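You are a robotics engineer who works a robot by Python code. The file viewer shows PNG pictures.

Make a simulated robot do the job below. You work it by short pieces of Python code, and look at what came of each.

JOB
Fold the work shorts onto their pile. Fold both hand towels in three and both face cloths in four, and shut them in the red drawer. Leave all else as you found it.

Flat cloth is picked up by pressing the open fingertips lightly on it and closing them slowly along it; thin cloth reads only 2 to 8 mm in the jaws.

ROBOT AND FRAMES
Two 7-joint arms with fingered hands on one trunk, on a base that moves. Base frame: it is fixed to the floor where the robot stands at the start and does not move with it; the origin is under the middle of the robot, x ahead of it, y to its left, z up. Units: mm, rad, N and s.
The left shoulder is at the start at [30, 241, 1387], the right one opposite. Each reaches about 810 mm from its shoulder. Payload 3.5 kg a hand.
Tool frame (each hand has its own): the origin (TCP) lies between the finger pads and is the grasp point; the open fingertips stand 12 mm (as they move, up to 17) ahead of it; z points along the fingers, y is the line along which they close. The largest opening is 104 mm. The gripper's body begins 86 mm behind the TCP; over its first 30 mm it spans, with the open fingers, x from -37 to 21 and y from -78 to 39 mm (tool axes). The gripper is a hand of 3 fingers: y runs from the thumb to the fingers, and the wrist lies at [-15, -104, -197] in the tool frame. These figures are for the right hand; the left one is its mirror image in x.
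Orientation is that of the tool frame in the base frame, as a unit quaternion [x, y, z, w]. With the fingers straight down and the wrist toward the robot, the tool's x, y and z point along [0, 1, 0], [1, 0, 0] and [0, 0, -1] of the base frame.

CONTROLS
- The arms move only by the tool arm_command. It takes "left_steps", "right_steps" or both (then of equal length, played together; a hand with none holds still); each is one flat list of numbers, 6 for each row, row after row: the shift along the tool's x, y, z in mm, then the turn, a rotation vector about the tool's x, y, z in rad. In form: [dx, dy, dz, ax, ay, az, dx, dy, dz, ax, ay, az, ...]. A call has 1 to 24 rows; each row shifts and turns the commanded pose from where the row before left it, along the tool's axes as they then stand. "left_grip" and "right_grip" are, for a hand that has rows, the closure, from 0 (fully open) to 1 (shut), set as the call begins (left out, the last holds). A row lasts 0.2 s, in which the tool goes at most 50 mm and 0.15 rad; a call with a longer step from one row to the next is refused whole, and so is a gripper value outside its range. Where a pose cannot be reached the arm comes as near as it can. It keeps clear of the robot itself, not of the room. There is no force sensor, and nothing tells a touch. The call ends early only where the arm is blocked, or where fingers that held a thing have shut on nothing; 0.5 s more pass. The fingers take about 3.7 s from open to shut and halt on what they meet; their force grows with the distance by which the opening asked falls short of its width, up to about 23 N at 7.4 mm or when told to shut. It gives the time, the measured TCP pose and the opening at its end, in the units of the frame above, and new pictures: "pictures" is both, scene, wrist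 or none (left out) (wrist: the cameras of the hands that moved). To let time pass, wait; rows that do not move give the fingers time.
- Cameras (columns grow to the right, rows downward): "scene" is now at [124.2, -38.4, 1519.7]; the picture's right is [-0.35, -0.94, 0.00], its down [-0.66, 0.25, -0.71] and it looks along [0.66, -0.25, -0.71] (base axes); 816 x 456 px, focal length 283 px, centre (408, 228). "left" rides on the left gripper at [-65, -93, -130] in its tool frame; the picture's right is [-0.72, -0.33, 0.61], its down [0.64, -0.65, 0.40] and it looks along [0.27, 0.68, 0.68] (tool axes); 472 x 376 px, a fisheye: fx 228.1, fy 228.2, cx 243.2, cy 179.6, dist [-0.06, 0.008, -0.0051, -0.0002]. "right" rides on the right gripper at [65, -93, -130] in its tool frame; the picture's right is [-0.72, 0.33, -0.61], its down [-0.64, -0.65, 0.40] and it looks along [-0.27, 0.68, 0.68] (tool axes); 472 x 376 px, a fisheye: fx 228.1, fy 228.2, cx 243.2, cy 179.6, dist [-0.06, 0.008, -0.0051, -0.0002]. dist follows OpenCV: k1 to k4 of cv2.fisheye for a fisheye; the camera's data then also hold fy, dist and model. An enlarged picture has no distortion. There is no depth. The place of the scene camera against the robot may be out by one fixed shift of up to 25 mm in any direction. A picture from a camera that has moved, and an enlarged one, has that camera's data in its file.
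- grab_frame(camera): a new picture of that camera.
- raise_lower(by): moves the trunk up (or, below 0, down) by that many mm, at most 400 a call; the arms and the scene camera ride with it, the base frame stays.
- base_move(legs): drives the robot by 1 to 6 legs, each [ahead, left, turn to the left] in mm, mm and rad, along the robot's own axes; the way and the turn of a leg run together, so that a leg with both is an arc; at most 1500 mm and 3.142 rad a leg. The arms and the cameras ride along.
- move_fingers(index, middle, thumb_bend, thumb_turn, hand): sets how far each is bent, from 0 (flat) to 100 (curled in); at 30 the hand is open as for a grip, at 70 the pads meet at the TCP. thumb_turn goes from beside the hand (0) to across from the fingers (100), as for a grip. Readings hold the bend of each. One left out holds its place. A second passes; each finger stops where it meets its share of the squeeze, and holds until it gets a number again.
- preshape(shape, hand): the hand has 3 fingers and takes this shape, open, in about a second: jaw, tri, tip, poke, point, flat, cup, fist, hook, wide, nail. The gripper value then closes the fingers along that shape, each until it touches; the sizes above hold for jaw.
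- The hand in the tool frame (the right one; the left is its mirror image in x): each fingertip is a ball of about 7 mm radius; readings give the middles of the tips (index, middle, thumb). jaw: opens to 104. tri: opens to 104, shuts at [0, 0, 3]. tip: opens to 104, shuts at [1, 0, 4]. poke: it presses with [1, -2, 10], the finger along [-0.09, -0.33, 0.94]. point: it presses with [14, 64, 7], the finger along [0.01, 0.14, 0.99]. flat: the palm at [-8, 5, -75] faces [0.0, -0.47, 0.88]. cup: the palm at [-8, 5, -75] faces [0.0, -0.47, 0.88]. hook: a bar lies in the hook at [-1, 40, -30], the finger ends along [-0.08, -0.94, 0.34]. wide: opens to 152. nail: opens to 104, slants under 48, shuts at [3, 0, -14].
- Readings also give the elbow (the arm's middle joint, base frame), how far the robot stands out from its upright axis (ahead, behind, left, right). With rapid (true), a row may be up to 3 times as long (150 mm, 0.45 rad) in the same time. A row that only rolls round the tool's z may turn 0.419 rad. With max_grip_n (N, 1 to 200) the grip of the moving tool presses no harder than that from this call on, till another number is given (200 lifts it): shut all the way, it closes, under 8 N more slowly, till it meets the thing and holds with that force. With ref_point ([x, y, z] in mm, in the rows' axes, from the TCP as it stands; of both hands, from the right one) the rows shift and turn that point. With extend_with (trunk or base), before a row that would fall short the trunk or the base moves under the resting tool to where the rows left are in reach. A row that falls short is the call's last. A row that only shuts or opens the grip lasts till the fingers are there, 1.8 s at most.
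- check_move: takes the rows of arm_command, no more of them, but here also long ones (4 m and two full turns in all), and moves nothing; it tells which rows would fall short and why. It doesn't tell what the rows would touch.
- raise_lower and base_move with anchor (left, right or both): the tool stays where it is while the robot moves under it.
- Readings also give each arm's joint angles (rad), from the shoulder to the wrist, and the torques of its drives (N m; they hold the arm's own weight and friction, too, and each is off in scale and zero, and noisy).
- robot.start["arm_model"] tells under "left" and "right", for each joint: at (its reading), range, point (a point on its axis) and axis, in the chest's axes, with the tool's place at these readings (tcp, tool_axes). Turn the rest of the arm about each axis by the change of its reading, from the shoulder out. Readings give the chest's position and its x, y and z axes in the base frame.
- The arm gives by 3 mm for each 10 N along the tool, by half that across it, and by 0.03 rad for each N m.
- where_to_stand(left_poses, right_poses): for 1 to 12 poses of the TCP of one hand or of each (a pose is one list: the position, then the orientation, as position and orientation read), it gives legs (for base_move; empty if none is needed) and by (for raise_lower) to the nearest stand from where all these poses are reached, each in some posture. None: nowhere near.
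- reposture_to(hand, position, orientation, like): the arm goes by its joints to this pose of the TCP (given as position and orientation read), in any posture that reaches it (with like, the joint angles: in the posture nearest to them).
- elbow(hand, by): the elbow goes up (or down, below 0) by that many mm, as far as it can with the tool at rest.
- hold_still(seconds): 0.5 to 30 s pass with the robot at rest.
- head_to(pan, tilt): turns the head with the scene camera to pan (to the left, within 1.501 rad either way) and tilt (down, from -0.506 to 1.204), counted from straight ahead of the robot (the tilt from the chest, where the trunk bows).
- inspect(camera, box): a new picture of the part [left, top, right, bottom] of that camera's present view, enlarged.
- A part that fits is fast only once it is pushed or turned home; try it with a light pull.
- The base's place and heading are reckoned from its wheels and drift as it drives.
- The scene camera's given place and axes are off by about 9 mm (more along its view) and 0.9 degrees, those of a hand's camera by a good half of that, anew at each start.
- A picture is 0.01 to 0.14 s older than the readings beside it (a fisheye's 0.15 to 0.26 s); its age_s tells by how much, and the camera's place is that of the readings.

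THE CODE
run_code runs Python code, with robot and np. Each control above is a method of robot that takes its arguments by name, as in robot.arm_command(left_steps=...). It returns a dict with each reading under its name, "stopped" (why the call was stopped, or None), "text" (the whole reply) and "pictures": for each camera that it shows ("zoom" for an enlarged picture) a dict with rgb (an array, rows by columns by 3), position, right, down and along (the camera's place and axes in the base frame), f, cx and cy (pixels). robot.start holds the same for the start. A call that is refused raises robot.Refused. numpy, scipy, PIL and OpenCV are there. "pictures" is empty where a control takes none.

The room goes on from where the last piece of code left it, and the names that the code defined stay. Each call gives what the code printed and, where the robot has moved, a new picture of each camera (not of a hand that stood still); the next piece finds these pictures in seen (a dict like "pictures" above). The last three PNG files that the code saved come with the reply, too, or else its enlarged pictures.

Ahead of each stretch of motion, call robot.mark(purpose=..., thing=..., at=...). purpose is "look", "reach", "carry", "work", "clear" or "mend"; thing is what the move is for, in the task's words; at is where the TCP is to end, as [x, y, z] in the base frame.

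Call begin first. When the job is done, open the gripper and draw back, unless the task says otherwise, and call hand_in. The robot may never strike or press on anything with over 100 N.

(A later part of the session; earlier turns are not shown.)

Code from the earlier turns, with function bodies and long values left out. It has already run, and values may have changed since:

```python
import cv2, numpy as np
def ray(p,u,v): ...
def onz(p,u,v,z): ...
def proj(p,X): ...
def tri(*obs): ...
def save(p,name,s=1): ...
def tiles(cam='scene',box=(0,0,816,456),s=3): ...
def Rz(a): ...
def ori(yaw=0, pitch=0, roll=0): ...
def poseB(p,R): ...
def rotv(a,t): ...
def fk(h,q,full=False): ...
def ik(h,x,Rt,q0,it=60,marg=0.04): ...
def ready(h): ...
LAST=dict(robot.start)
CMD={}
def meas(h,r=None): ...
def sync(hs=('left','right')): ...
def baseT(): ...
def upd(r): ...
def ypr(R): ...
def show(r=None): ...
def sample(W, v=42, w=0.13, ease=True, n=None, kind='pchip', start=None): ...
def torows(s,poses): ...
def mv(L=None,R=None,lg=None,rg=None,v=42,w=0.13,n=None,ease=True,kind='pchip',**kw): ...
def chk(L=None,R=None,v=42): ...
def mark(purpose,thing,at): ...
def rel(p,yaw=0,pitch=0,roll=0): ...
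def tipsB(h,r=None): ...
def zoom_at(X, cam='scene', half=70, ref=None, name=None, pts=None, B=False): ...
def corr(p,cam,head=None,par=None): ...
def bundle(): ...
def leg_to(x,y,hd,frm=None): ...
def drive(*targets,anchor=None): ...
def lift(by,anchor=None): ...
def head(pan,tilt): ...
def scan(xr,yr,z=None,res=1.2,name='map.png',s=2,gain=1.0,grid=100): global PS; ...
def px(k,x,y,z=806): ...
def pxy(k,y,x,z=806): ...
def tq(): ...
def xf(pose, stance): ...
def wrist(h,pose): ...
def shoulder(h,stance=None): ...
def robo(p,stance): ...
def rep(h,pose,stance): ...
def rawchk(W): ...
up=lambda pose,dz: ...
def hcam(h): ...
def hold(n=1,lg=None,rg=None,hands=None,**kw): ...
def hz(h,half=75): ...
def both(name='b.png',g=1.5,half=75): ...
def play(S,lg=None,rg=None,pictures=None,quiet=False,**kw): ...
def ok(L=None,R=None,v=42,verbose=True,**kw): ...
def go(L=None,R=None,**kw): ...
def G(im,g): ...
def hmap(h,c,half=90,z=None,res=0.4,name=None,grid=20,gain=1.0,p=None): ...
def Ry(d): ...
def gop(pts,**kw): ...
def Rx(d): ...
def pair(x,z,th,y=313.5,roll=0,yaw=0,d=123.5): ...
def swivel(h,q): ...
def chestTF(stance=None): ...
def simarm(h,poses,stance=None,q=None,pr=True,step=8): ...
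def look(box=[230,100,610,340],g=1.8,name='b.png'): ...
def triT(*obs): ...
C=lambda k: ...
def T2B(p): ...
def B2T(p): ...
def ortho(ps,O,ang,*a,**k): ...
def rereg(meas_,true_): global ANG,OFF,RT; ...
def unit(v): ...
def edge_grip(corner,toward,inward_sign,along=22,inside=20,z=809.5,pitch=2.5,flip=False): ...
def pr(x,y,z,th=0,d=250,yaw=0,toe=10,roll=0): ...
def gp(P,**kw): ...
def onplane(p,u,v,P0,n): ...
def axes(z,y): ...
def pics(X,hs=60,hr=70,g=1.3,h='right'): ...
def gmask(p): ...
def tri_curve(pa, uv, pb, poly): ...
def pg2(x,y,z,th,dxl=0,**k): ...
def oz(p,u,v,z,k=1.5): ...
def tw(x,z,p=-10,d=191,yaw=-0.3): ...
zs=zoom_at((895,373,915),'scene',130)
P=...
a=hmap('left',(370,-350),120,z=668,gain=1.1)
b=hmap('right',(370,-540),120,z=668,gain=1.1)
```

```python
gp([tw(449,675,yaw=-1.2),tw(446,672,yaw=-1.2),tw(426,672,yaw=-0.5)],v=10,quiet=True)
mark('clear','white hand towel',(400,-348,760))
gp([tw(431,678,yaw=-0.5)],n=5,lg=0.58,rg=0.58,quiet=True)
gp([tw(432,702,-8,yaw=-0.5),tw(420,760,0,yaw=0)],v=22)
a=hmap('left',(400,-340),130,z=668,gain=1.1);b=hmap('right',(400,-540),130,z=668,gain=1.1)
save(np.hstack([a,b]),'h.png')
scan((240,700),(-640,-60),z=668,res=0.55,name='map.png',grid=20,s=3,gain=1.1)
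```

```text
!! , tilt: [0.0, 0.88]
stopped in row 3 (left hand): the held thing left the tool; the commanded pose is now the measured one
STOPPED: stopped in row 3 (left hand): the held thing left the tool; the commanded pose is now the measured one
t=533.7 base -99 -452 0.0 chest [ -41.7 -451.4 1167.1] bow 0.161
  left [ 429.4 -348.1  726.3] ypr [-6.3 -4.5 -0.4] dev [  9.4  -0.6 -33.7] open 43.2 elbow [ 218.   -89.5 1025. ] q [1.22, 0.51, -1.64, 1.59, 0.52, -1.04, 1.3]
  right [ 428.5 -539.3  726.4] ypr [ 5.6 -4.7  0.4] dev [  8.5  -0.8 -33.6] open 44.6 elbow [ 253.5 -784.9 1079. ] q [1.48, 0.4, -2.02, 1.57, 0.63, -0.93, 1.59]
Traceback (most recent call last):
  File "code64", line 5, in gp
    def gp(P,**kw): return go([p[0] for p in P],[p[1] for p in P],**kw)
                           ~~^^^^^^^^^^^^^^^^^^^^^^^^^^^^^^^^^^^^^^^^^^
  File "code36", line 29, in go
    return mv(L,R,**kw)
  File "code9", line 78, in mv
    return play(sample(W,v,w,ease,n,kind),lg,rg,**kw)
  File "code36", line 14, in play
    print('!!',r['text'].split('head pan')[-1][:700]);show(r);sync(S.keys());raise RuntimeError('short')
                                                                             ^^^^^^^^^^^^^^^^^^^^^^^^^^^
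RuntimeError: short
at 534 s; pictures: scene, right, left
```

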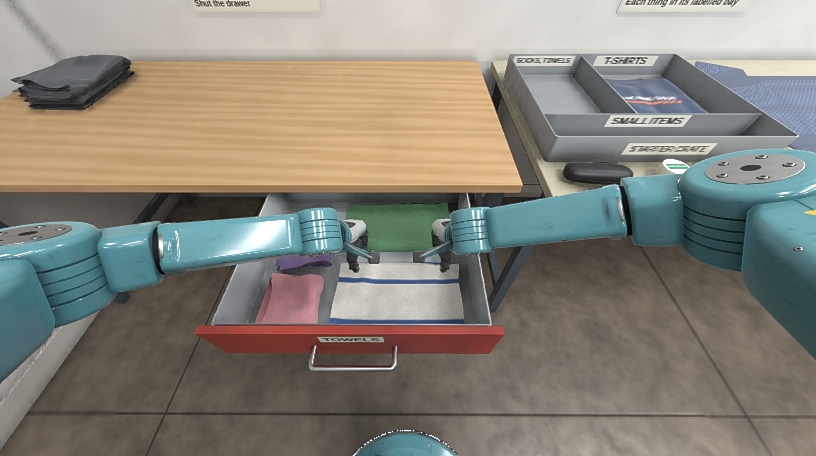

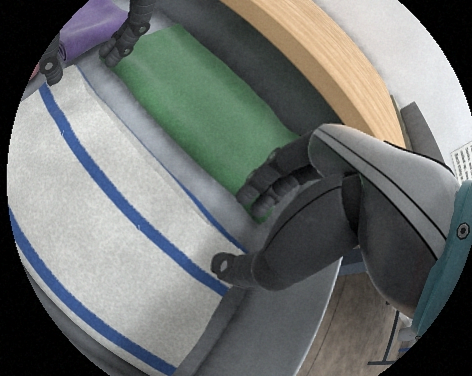

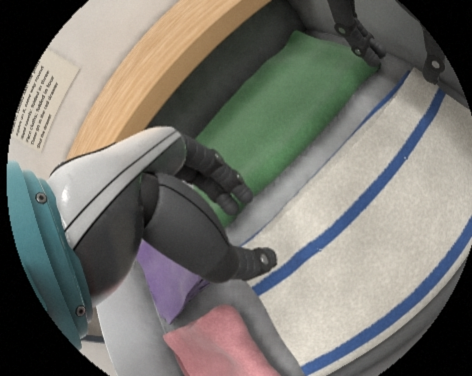

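```python
a=hmap('left',(380,-340),130,z=668,gain=1.1);b=hmap('right',(380,-540),130,z=668,gain=1.1)
save(np.hstack([a,b]),'h.png')
scan((240,700),(-640,-60),z=668,res=0.55,name='map.png',grid=20,s=3,gain=1.1)
zs=zoom_at((380,-440,668),'scene',85);save(G(zs['rgb'],1.1),'s.png',1.5)
```

```text
at 534 s; pictures: h.png, map.png, s.png
```

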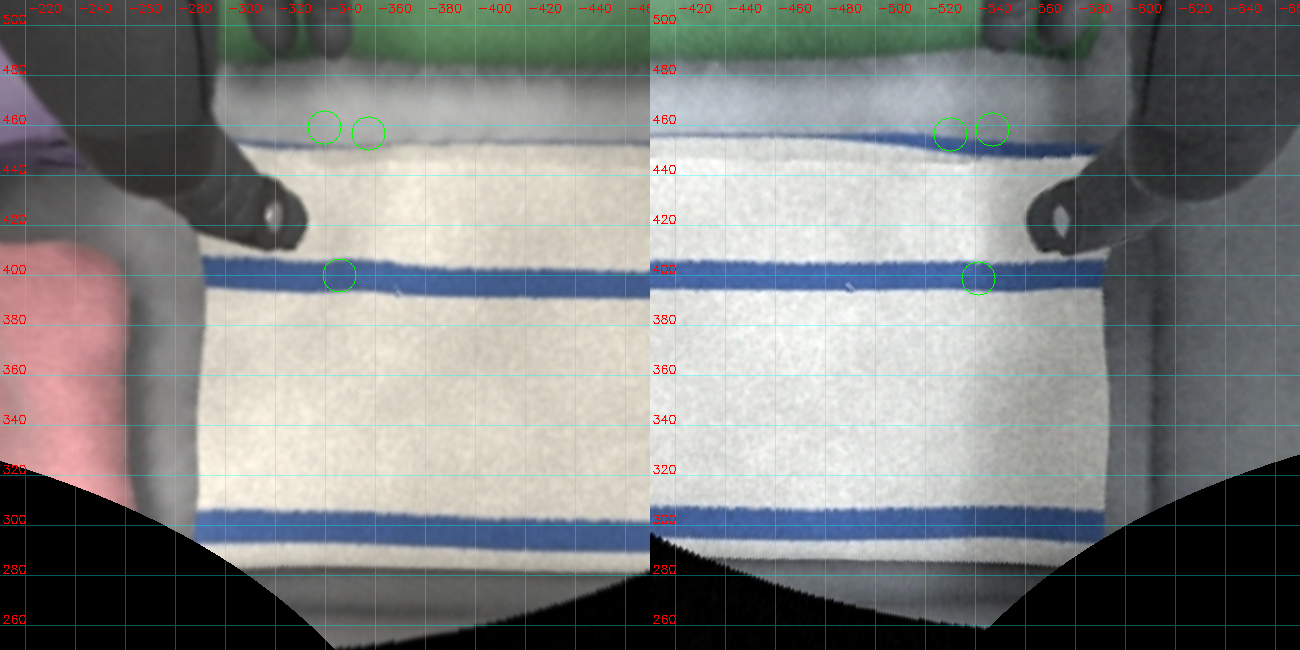

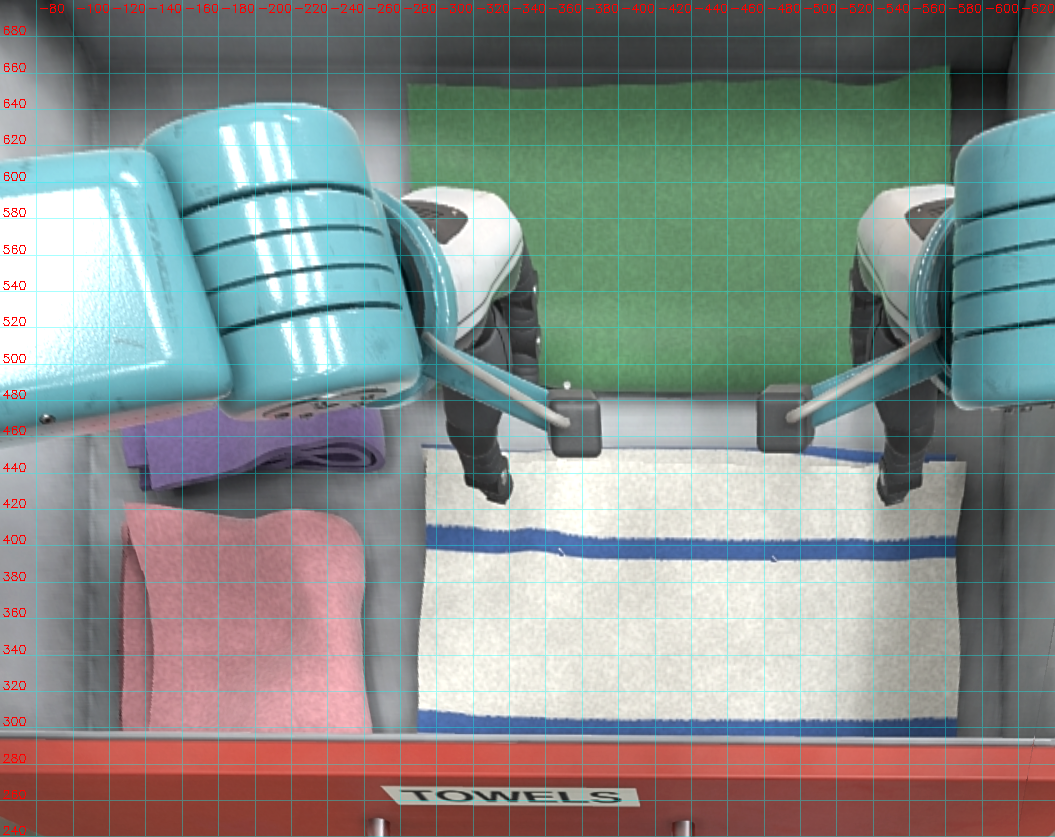

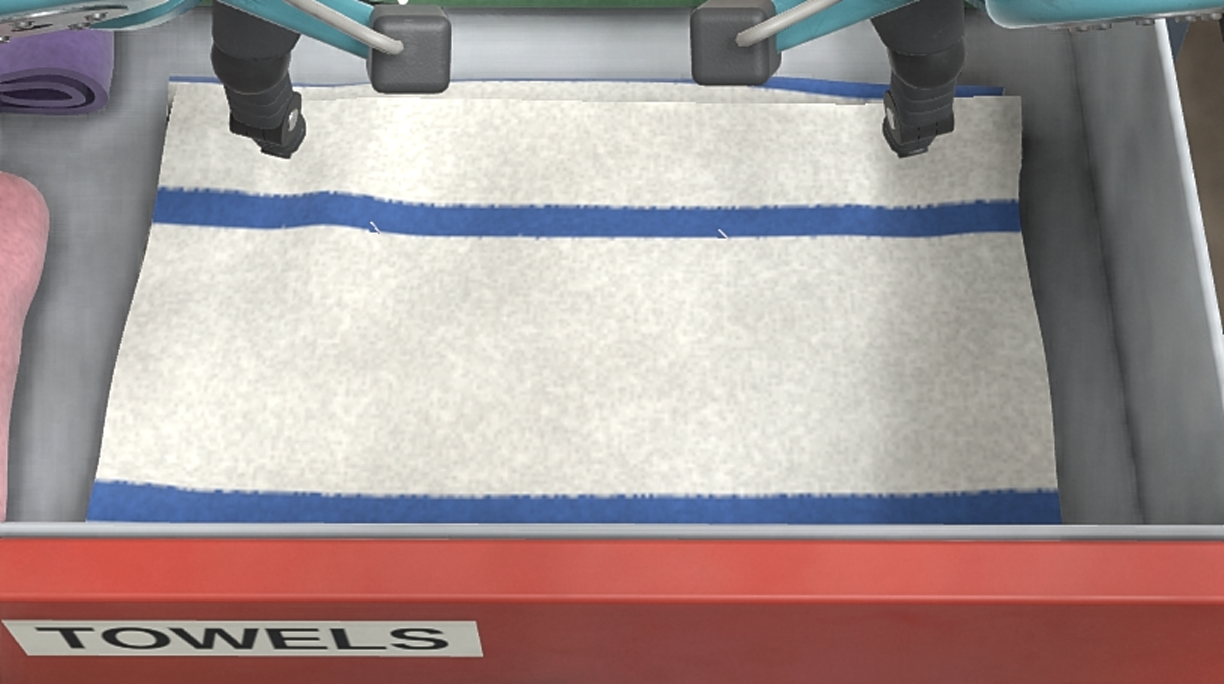

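```python
zs=corr(zoom_at((200,-363,694),'scene',60),'scene');im=G(zs['rgb'],1.3).copy()
for X in [(200,-322,694),(200,-363,694),(200,-400,694)]:
    q=proj(zs,T2B(X));cv2.circle(im,(int(q[0]),int(q[1])),3,(0,255,0),-1)
save(im,'s.png')
Hp2=np.array([200,-325,694.]);Rh=ori(0,45);ap=Rh@[0,0,1]
Lp=[(np.array([425,-330,805.]),ori(-4,8)),(np.array([330,-305,842.]),ori(0,32)),(np.array([190,-300,828.]),ori(0,45)),(np.array([160,-320,760.]),Rh),(Hp2-40*ap,Rh),(Hp2+7*ap,Rh)]
ST=tuple(np.r_[baseT()[:2],np.degrees(baseT()[2])])
simarm('left',Lp+[(Hp2+7*ap+[d,0,0],Rh) for d in (180,365)],ST)
print(ok(Lp,None));print(ok(Lp+[(Hp2+7*ap+[368,0,0],Rh)],None))
```

```text
l [ 425. -330.  805.] err 0 elbow [ 204.  -48. 1045.] wrist [ 295. -306.  986.] sw 87 [1.25, 0.66, -1.61, 1.94, 0.3, -1.23, 1.47]
l [ 330. -305.  842.] err 0 elbow [ 149.  -16. 1008.] wrist [ 137. -290.  954.] sw 84 [1.02, 0.79, -1.8, 2.36, -0.5, -1.63, 1.72]
l [ 190. -300.  828.] err 0 elbow [ 86. -32. 944.] wrist [ -23. -285.  894.] sw 56 [0.68, 0.71, -2.15, 2.34, -1.28, -1.97, 1.72]
l [ 160. -320.  760.] err 0 elbow [ 65. -66. 912.] wrist [ -53. -305.  826.] sw 43 [0.55, 0.58, -2.15, 2.04, -1.27, -1.99, 1.87]
l [ 172. -325.  722.] err 0 elbow [ 64. -79. 905.] wrist [ -42. -310.  788.] sw 50 [0.54, 0.53, -2.11, 1.88, -1.21, -1.93, 1.98]
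l [ 205. -325.  689.] err 0 elbow [ 73. -87. 904.] wrist [  -8. -310.  755.] sw 65 [0.56, 0.5, -2.06, 1.73, -1.13, -1.83, 2.1]
l [ 385. -325.  689.] err 0 elbow [144. -99. 937.] wrist [ 172. -310.  755.] sw 90 [0.83, 0.47, -1.91, 1.5, -0.88, -1.45, 2.19]
l [ 570. -325.  689.] err 0 elbow [ 197. -196.  955.] wrist [ 357. -310.  755.] sw 97 [0.99, 0.14, -1.83, 0.68, -0.81, -0.91, 2.47]
14 rows: left hand would fall short: row 9, 10 (row 9: the arm would meet the robot's body; short by 22.0 mm and 0.035 rad; another posture of the arm reaches the last pose; with extend_with the robot looks for a place from which the rows are in reach)

False
23 rows: left hand would fall short: row 9, 10, 23 (row 9: the arm would meet the robot's body; short by 24.0 mm and 0.035 rad; another posture of the arm reaches the last pose; with extend_with the robot looks for a place from which the rows are in reach)

False
at 534 s; pictures: scene, s.png
```

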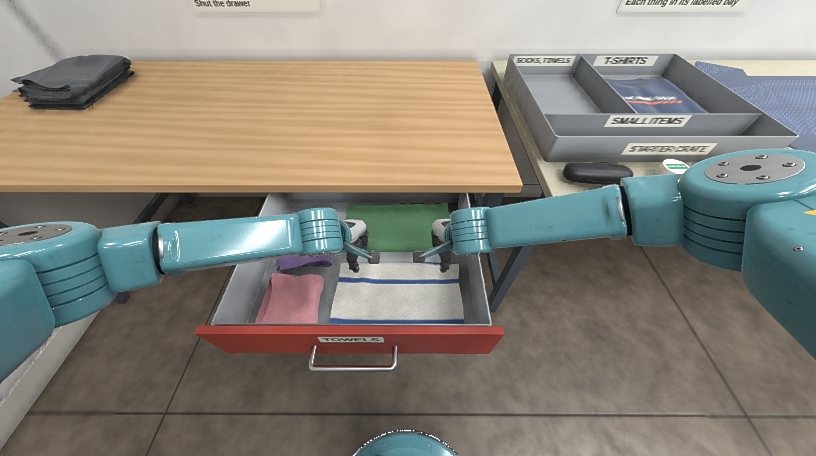

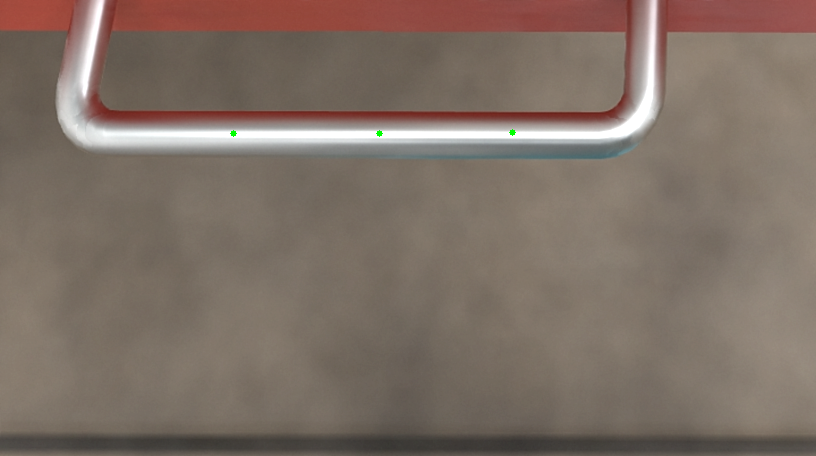

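```python
SC=(20,-575,0)
Lt=xf((Hp2-52*ap,Rh),SC)
Lp=[(np.array([422,-325,805.]),ori(-4,8)),(np.array([340,-270,842.]),ori(0,32)),(np.array([195,-220,832.]),ori(0,45)),(np.array([95,-205,790.]),ori(0,45)),Lt]
Rp=[(np.array([422,-560,805.]),ori(4,8)),(np.array([345,-620,842.]),ori(5,32)),(np.array([240,-675,835.]),ori(6,45)),(np.array([185,-690,810.]),ori(6,45)),(np.array([165,-695,790.]),ori(6,45))]
simarm('left',Lp,ST);simarm('right',Rp,ST)
print(ok(Lp,Rp))
```

```text
l [ 422. -325.  805.] err 0 elbow [ 201.  -43. 1046.] wrist [ 292. -301.  986.] sw 87 [1.25, 0.68, -1.61, 1.96, 0.29, -1.23, 1.47]
l [ 340. -270.  842.] err 0 elbow [ 127.   15. 1027.] wrist [ 147. -255.  954.] sw 88 [1.01, 0.93, -1.76, 2.37, -0.51, -1.5, 1.74]
l [ 195. -220.  832.] err 0 elbow [  41.   44. 1012.] wrist [ -18. -205.  898.] sw 111 [0.64, 1.08, -2.09, 2.39, -1.35, -1.75, 1.92]
l [  95. -205.  790.] err 0 elbow [  4.  29. 980.] wrist [-118. -190.  856.] sw -95 [0.39, 0.99, -2.21, 2.16, -1.58, -1.95, 2.03]
l [  44. -202.  731.] err 0 elbow [-29.   2. 949.] wrist [-169. -187.  797.] sw -85 [0.2, 0.86, -2.13, 1.85, -1.57, -2.01, 2.19]
r [ 422. -560.  805.] err 0 elbow [ 241. -831. 1108.] wrist [ 293. -584.  986.] sw 105 [1.57, 0.56, -2.0, 1.93, 0.37, -1.16, 1.77]
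r [ 345. -620.  842.] err 0 elbow [ 182. -900. 1081.] wrist [ 154. -652.  954.] sw 107 [1.42, 0.83, -2.2, 2.35, -0.44, -1.52, 1.98]
r [ 240. -675.  835.] err 0 elbow [ 117. -934. 1047.] wrist [  29. -712.  901.] sw 128 [1.16, 0.99, -2.5, 2.38, -1.16, -1.77, 2.06]
r [ 185. -690.  810.] err 0 elbow [  96. -932. 1022.] wrist [ -26. -727.  876.] sw 157 [0.99, 0.97, -2.57, 2.3, -1.33, -1.88, 2.1]
r [ 165. -695.  790.] err 0 elbow [  89. -926. 1007.] wrist [ -46. -732.  856.] sw 176 [0.9, 0.94, -2.57, 2.21, -1.35, -1.93, 2.14]
True
at 534 s; pictures: scene
```

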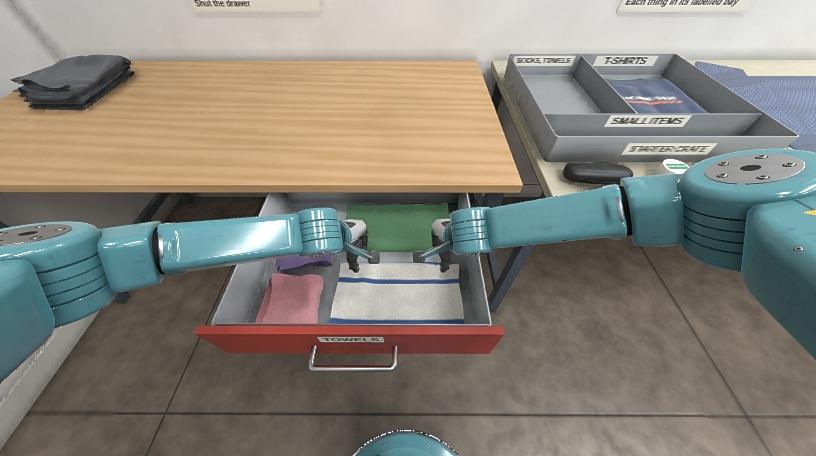

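```python
SC=(-10,-575,0)
Lt=xf((Hp2-52*ap,Rh),SC)
Lp[3]=(np.array([118,-205,795.]),ori(0,45));Lp[4]=Lt
mark('reach','red drawer',Hp2-52*ap)
go(Lp,Rp,lg=0.66,max_grip_n=200)
drive(SC)
scan((240,700),(-640,-60),z=668,res=0.55,name='map.png',grid=20,s=3,gain=1.1)
zl=corr(zoom_at(Hp2,'left',80),'left');im=G(zl['rgb'],1.5).copy()
zs=corr(zoom_at(Hp2+[0,-30,0],'scene',70),'scene');im2=G(zs['rgb'],1.3).copy()
for X in [(200,-325,694),(200,-363,694),(200,-400,694),(200,-430,694)]:
    q=proj(zl,T2B(X));cv2.circle(im,(int(q[0]),int(q[1])),3,(0,255,0),-1)
    q=proj(zs,T2B(X));cv2.circle(im2,(int(q[0]),int(q[1])),3,(0,255,0),-1)
save(im,'l.png',1.6);save(im2,'s.png')
```

```text
t=537.0 base -99 -452 0.0 chest [ -41.9 -451.4 1167.3] bow 0.161
  left [  74.1 -201.7  731. ] ypr [ 0.1 45.2 -0.2] dev [-0.2 -0.   0.2] open 34.3 elbow [-55.1  17.8 968. ] q [0.02, 0.95, -1.79, 1.89, -1.64, -1.78, 2.2]
  right [ 165.2 -695.   790.8] ypr [ 5.9 45.1 -0. ] dev [ 0.2 -0.   0.8] open 44.6 elbow [  23.1 -951.6 1015. ] q [0.56, 1.11, -2.12, 2.21, -1.48, -1.67, 2.1]
t=538.6 base -10 -576 0.1 chest [  47.  -573.  1167.3] bow 0.161
  left [ 162.2 -322.7  731.4] ypr [ 0.3 44.9 -0.1] dev [0. 0. 0.] open 34.3 elbow [  32.9 -103.1  969. ] q [0.02, 0.95, -1.79, 1.89, -1.64, -1.78, 2.19]
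  right [ 254.9 -816.1  790.8] ypr [ 6.  45.1  0.1] dev [0. 0. 0.] open 44.6 elbow [  113.7 -1073.4  1015. ] q [0.56, 1.11, -2.12, 2.21, -1.48, -1.66, 2.1]
at 539 s; pictures: scene, right, left, map.png, l.png, s.png
```

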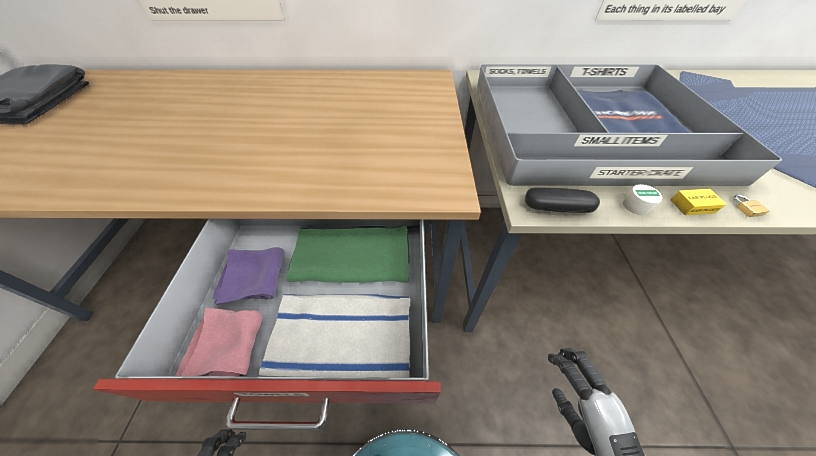

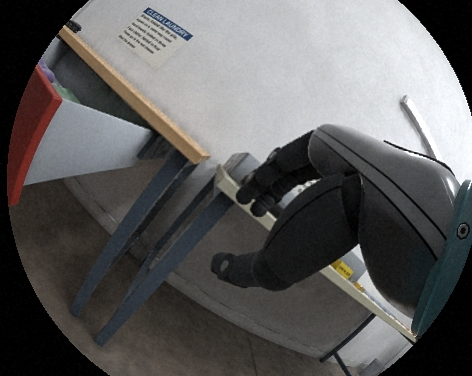

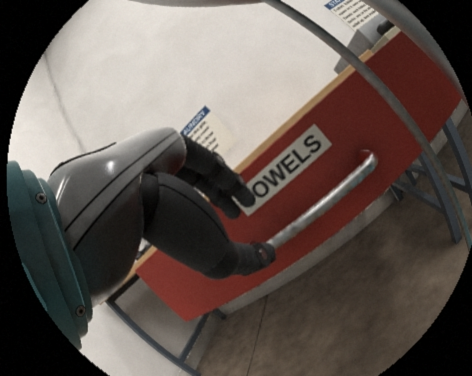

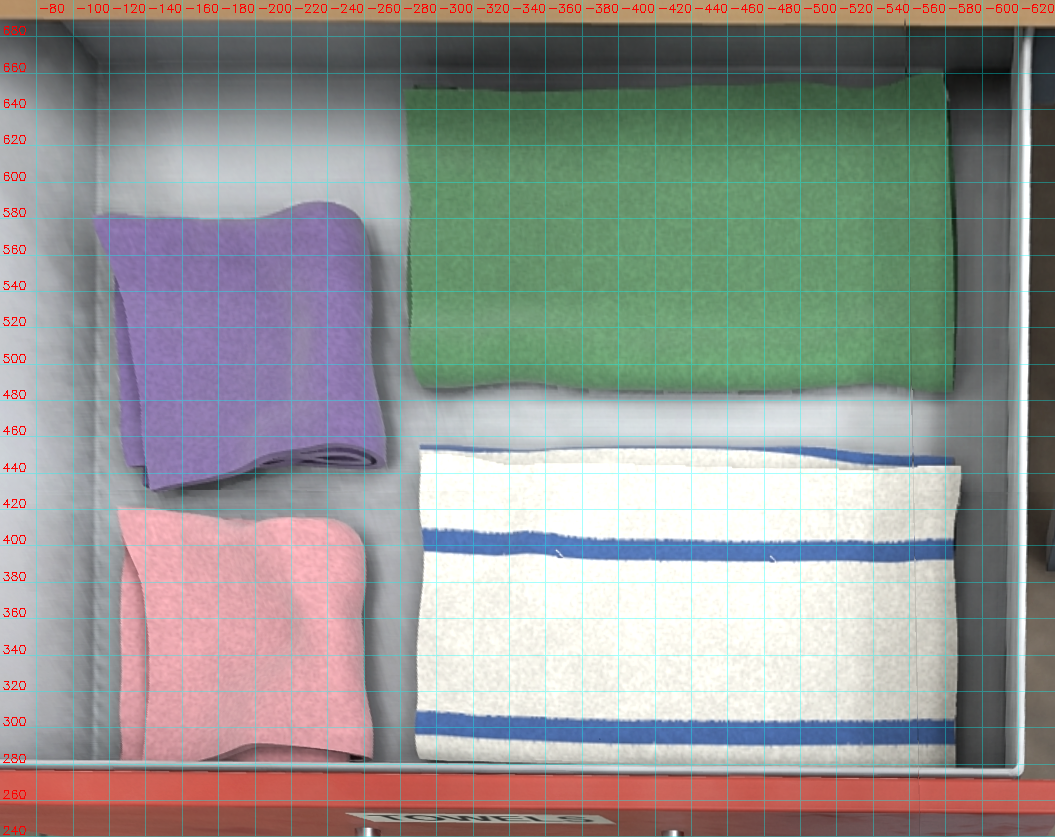

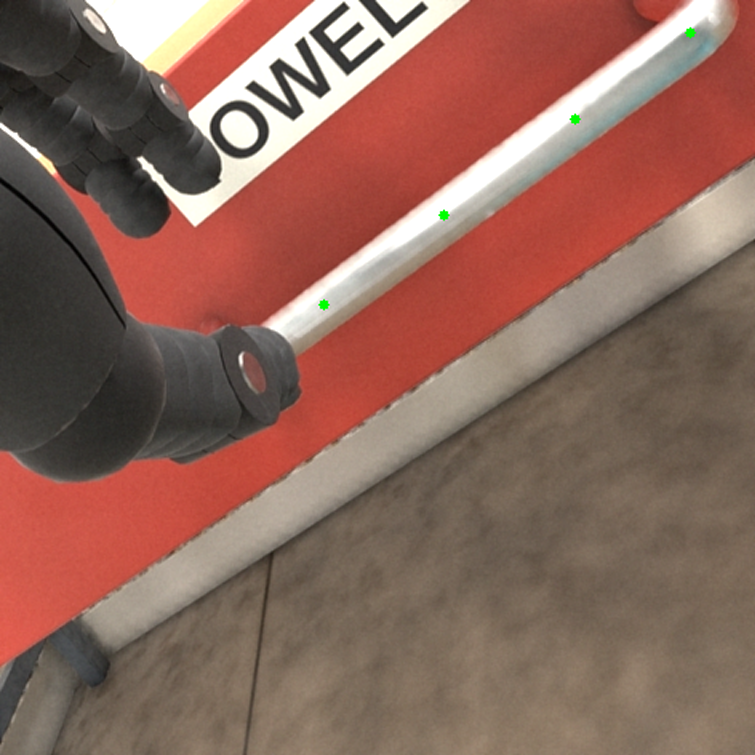

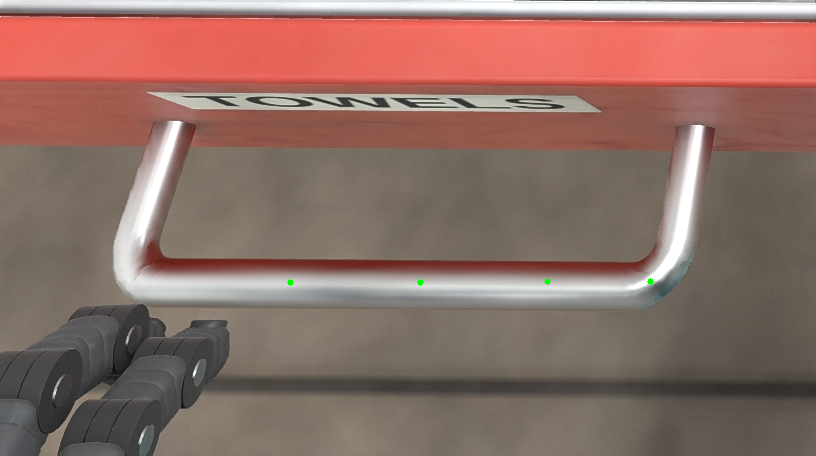

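```python
Hg=Hp2+7*ap+[-1,0,-2]
mark('reach','red drawer',Hg)
go([(Hg-18*ap,Rh),(Hg,Rh)],v=20,quiet=True)
hold(5,lg=1)
mark('work','red drawer',Hg+[366,-3,0])
def hp(d): return (Hg+[d,-0.008*d,-1],Rh)
go([hp(180),hp(348)],v=24)
print(LAST['left_fingertips'],LAST['left_joint torques'])
zr=zoom_at((605,-630,720),'right',35);save(G(zr['rgb'],1.8),'r.png',1.5)
go([hp(362)],v=7)
print(LAST['left_fingertips'],LAST['left_joint torques'])
zr=zoom_at((605,-630,720),'right',35);save(G(zr['rgb'],1.8),'r2.png',1.5)
```

```text
t=542.5 base -12 -572 0.1 chest [  47.9 -572.6 1167.2] bow 0.161
  left [ 205.6 -323.5  684.1] ypr [ 0.4 44.7 -0.1] dev [ 1.7  1.5 -3. ] open 0.0 elbow [  47.7 -119.5  949. ] q [0.09, 0.87, -1.72, 1.73, -1.53, -1.67, 2.29]
  right [ 255.5 -815.8  791. ] ypr [ 6.  45.1  0.1] dev [0.6 0.3 0.2] open 44.6 elbow [  113.7 -1073.4  1015. ] q [0.56, 1.11, -2.12, 2.22, -1.48, -1.66, 2.1]
t=546.2 base -12 -573 0.1 chest [  47.6 -573.1 1167.2] bow 0.161
  left [ 549.3 -329.   681.7] ypr [ 0.3 44.7 -0.2] dev [-2.6 -1.2 -4.4] open 0.0 elbow [ 196.5 -169.9  944. ] q [0.68, 0.66, -1.48, 1.31, -1.13, -0.98, 2.33]
  right [ 255.4 -816.2  790.9] ypr [ 6.  45.1  0.1] dev [ 0.5 -0.1  0.1] open 44.6 elbow [  113.7 -1073.4  1015. ] q [0.56, 1.11, -2.12, 2.22, -1.48, -1.66, 2.1]
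[[-4.7, 5.0, 3.2], [10.2, -1.1, 0.7], [1.6, -2.0, 0.9]] [13.32, 3.28, 5.55, 1.99, -2.02, -2.76, 0.16]
t=547.3 base -12 -573 0.1 chest [  47.5 -573.1 1167.3] bow 0.161
  left [ 563.9 -329.   681.7] ypr [ 0.1 44.8 -0.1] dev [-2.1 -1.1 -4.4] open 0.0 elbow [ 202.9 -176.9  943. ] q [0.7, 0.63, -1.47, 1.25, -1.13, -0.94, 2.35]
  right [ 255.4 -816.2  790.9] ypr [ 6.  45.1  0.1] dev [ 0.5 -0.1  0.1] open 44.6 elbow [  113.7 -1073.4  1015. ] q [0.56, 1.11, -2.12, 2.22, -1.48, -1.66, 2.1]
[[-1.6, 5.3, 2.8], [10.2, -1.1, 0.7], [1.6, -2.0, 0.9]] [13.66, 3.11, 5.32, 1.64, -1.75, -2.54, 0.19]
at 547 s; pictures: scene, left, r.png, r2.png
```

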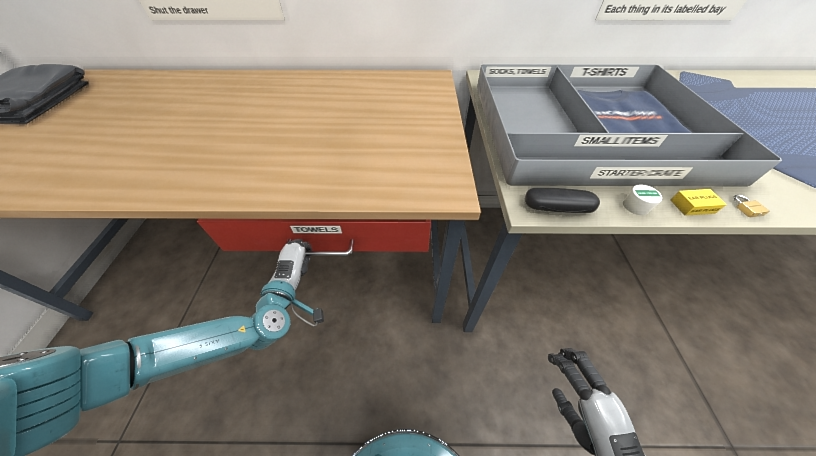

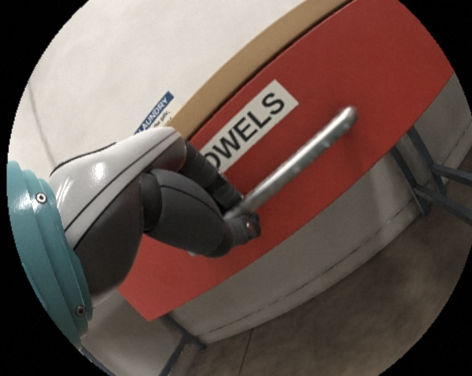

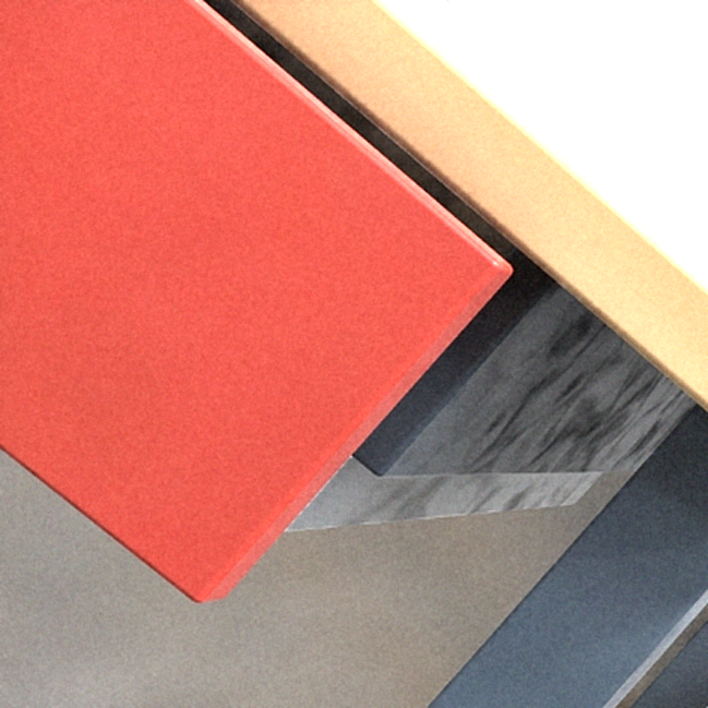

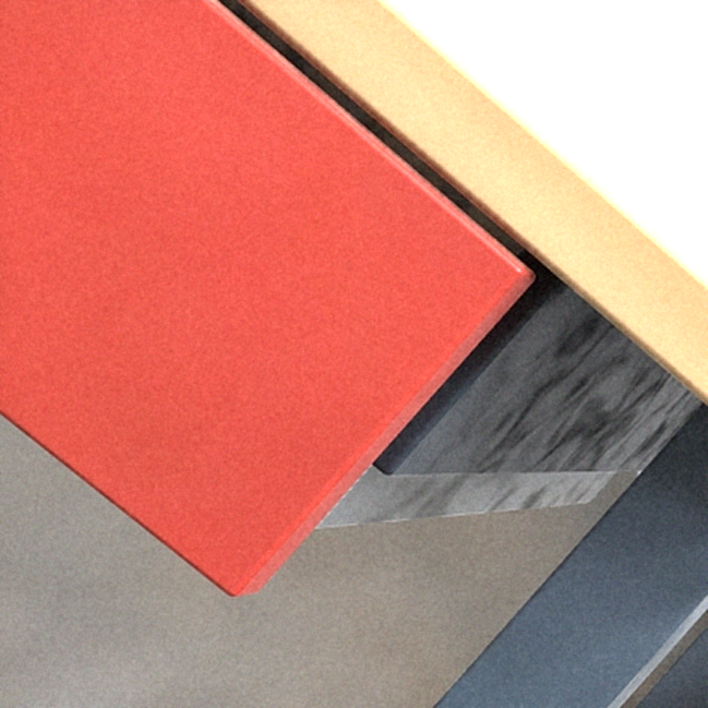

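```python
for d in (369,374,378):
    go([hp(d)],v=5,quiet=True)
    m=meas('left')[0];dev=m-CMD['left'][0];print(d,m.round(1),dev.round(1),LAST['left_fingertips'],LAST['left_joint torques'])
    if dev[0]<-4.5:break
zr=zoom_at((605,-630,720),'right',35);save(G(zr['rgb'],1.8),'r2.png',1.5)
```

```text
369 [ 571.9 -328.9  683.1] [-1. -1. -3.] [[-5.8, 5.5, 2.8], [12.4, -1.0, 2.0], [0.4, -3.3, 1.6]] [11.65, 3.57, 4.23, 1.88, -1.22, -1.91, 0.1]
374 [ 576.5 -328.5  682. ] [-1.4 -0.5 -4.1] [[-9.6, 3.4, 1.4], [11.9, -2.7, 1.3], [-0.4, -2.7, -0.8]] [15.0, 2.78, 5.85, 1.99, -2.12, -2.89, 0.24]
378 [ 580.4 -328.5  681.6] [-1.6 -0.5 -4.5] [[-8.8, 2.9, 0.9], [11.9, -2.7, 1.3], [-0.1, -1.5, -2.4]] [15.03, 2.81, 5.61, 1.87, -2.09, -2.96, 0.26]
at 550 s; pictures: scene, left, r2.png
```

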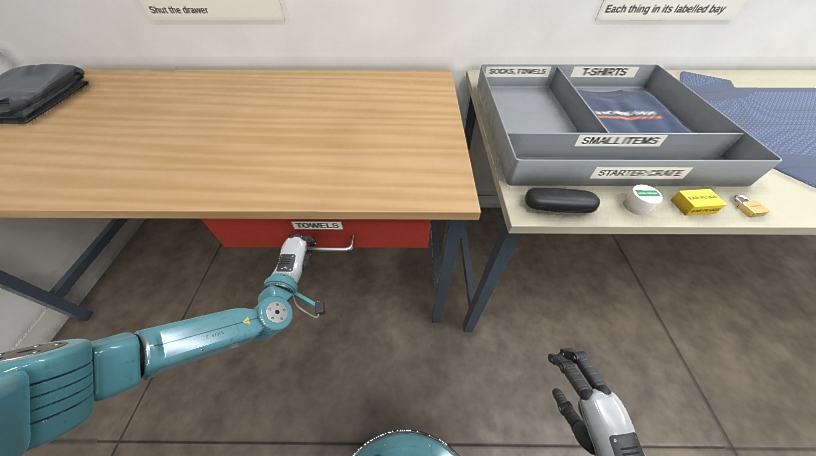

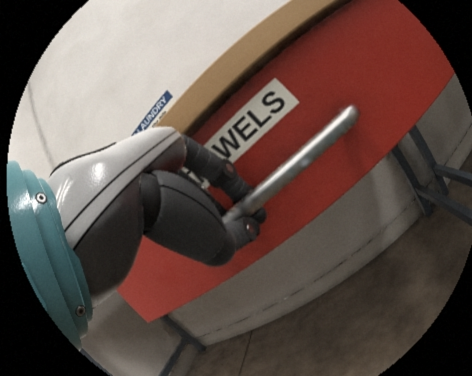

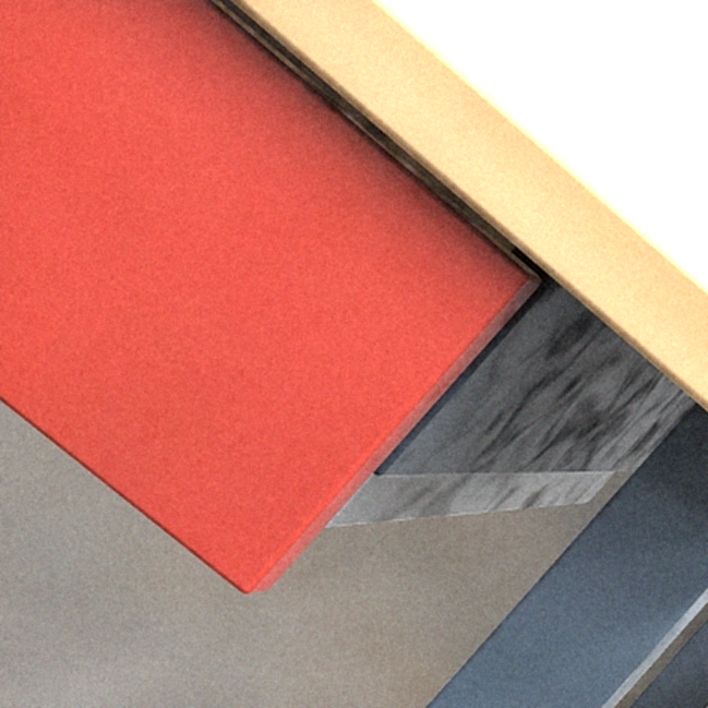

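```python
mark('clear','red drawer',(430,-320,770))
p=hp(371)[0]
go([(p,Rh)],n=5,lg=0.68,quiet=True)
go([(p-25*ap,Rh),(p-60*ap,Rh),(np.array([430,-320,770.]),Rh)],v=25)
hold(2,lg=0.3,rg=0.3,quiet=True)
zr=zoom_at((605,-630,720),'right',35);save(G(zr['rgb'],1.8),'r2.png',1.5)
zs=corr(zoom_at((575,-360,694),'scene',70),'scene');im2=G(zs['rgb'],1.3).copy()
for X in [(565,-325,694),(565,-363,694),(565,-400,694)]:
    q=proj(zs,T2B(X));cv2.circle(im2,(int(q[0]),int(q[1])),3,(0,255,0),-1)
save(im2,'s.png')
zs=zoom_at((1100,730,860),'scene',50);save(G(zs['rgb'],1.9),'sh.png',1.3)
```

```text
t=554.0 base -12 -573 0.1 chest [  47.1 -573.2 1167.6] bow 0.160
  left [ 430.4 -320.5  770.5] ypr [ 0.3 44.9 -0.1] dev [ 0.4 -0.5  0.5] open 33.7 elbow [134.6 -91.1 995. ] q [0.53, 1.02, -1.5, 2.0, -1.09, -1.24, 2.07]
  right [ 255.2 -816.2  790.9] ypr [ 6.1 45.2  0. ] dev [ 0.3 -0.2  0.1] open 44.6 elbow [  113.7 -1073.4  1015. ] q [0.56, 1.11, -2.12, 2.21, -1.48, -1.66, 2.1]
at 555 s; pictures: scene, right, left, r2.png, s.png, sh.png
```

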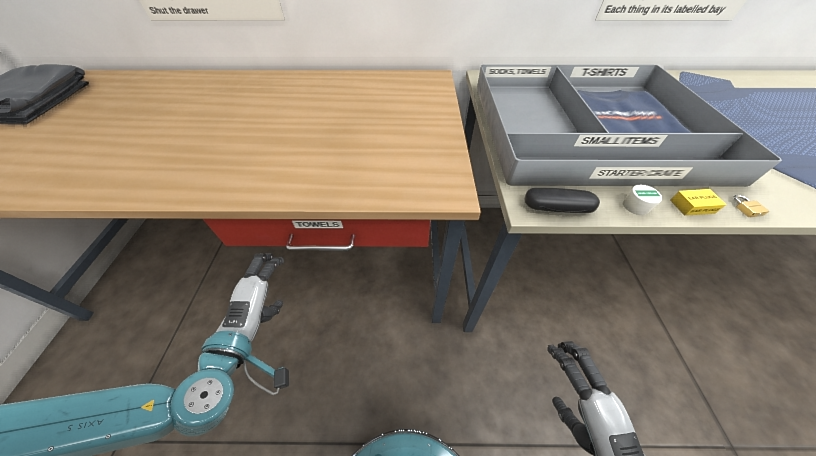

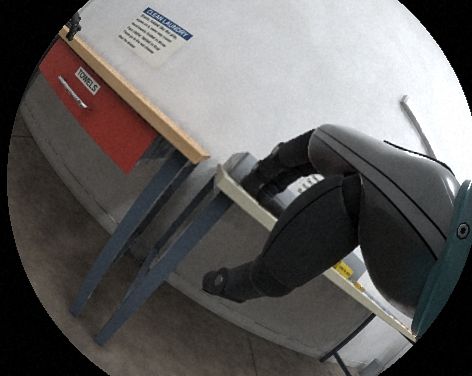

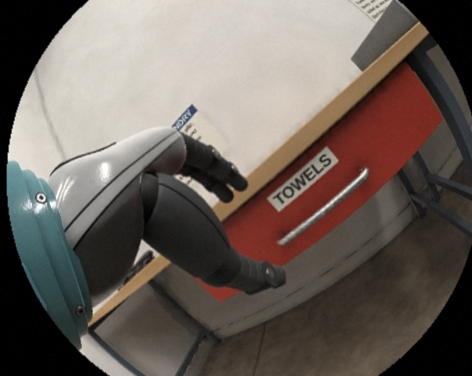

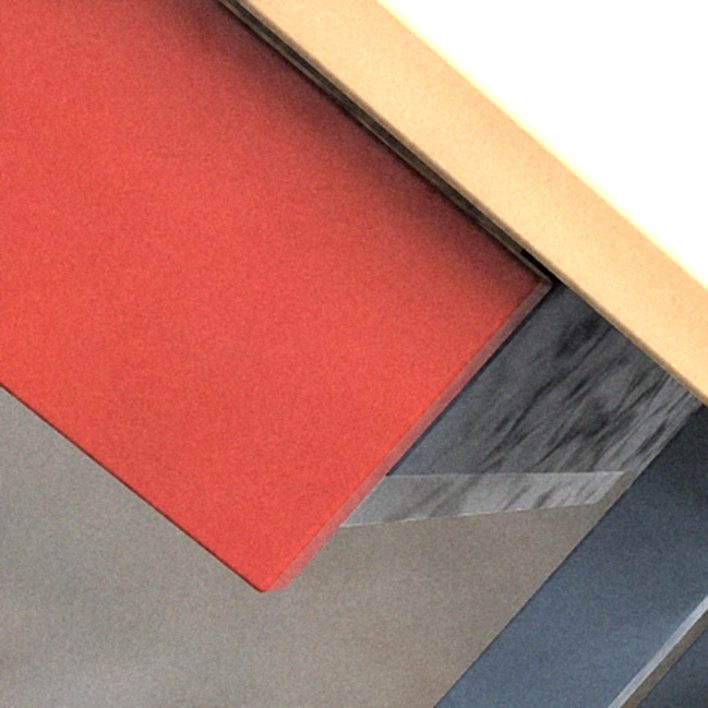

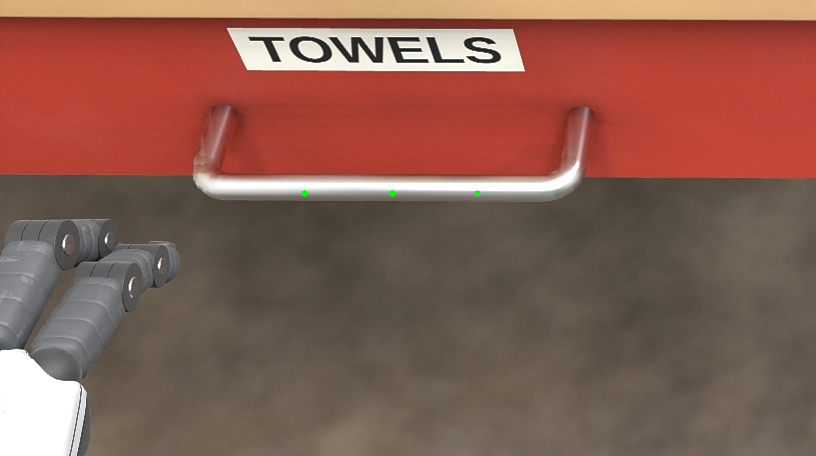

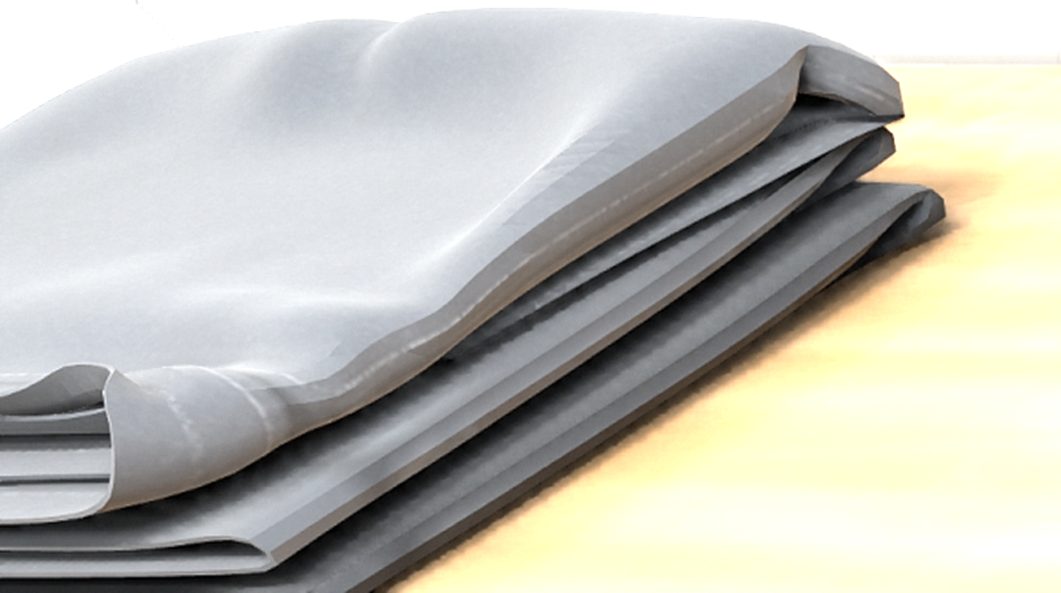

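```python
zs=corr(zoom_at((590,-360,745),'scene',70),'scene');im2=G(zs['rgb'],1.2).copy()
for X in [(597,-330,800),(597,-400,800),(597,-330,770),(597,-400,770),(570,-330,694),(570,-400,694),(611,-330,650),(611,-400,650)]:
    q=proj(zs,T2B(X));cv2.circle(im2,(int(q[0]),int(q[1])),2,(0,255,0),-1);print(X,q.round(1))
save(im2,'s.png',1.5)
zl=corr(zoom_at((570,-360,694),'left',60),'left');im=G(zl['rgb'],1.4).copy()
for X in [(570,-300,694),(570,-360,694),(570,-420,694),(611,-330,650),(597,-360,800),(597,-360,770)]:
    q=proj(zl,T2B(X));cv2.circle(im,(int(q[0]),int(q[1])),2,(0,255,0),-1)
save(im,'l.png',2)
zr=zoom_at((620,-632,700),'right',14);save(G(zr['rgb'],2.0),'r2.png',1.5)
print(LAST['left_opening'],LAST['right_opening'])
```

```text
(597, -330, 800) [282.9  72.2]
(597, -400, 800) [460.6  72. ]
(597, -330, 770) [305.1 121.8]
(597, -400, 770) [476.7 121.6]
(570, -330, 694) [341.7 283.2]
(570, -400, 694) [503.1 283. ]
(611, -330, 650) [386.7 265.5]
(611, -400, 650) [535.6 265.3]
73.6 71.6
at 555 s; pictures: s.png, l.png, r2.png
```

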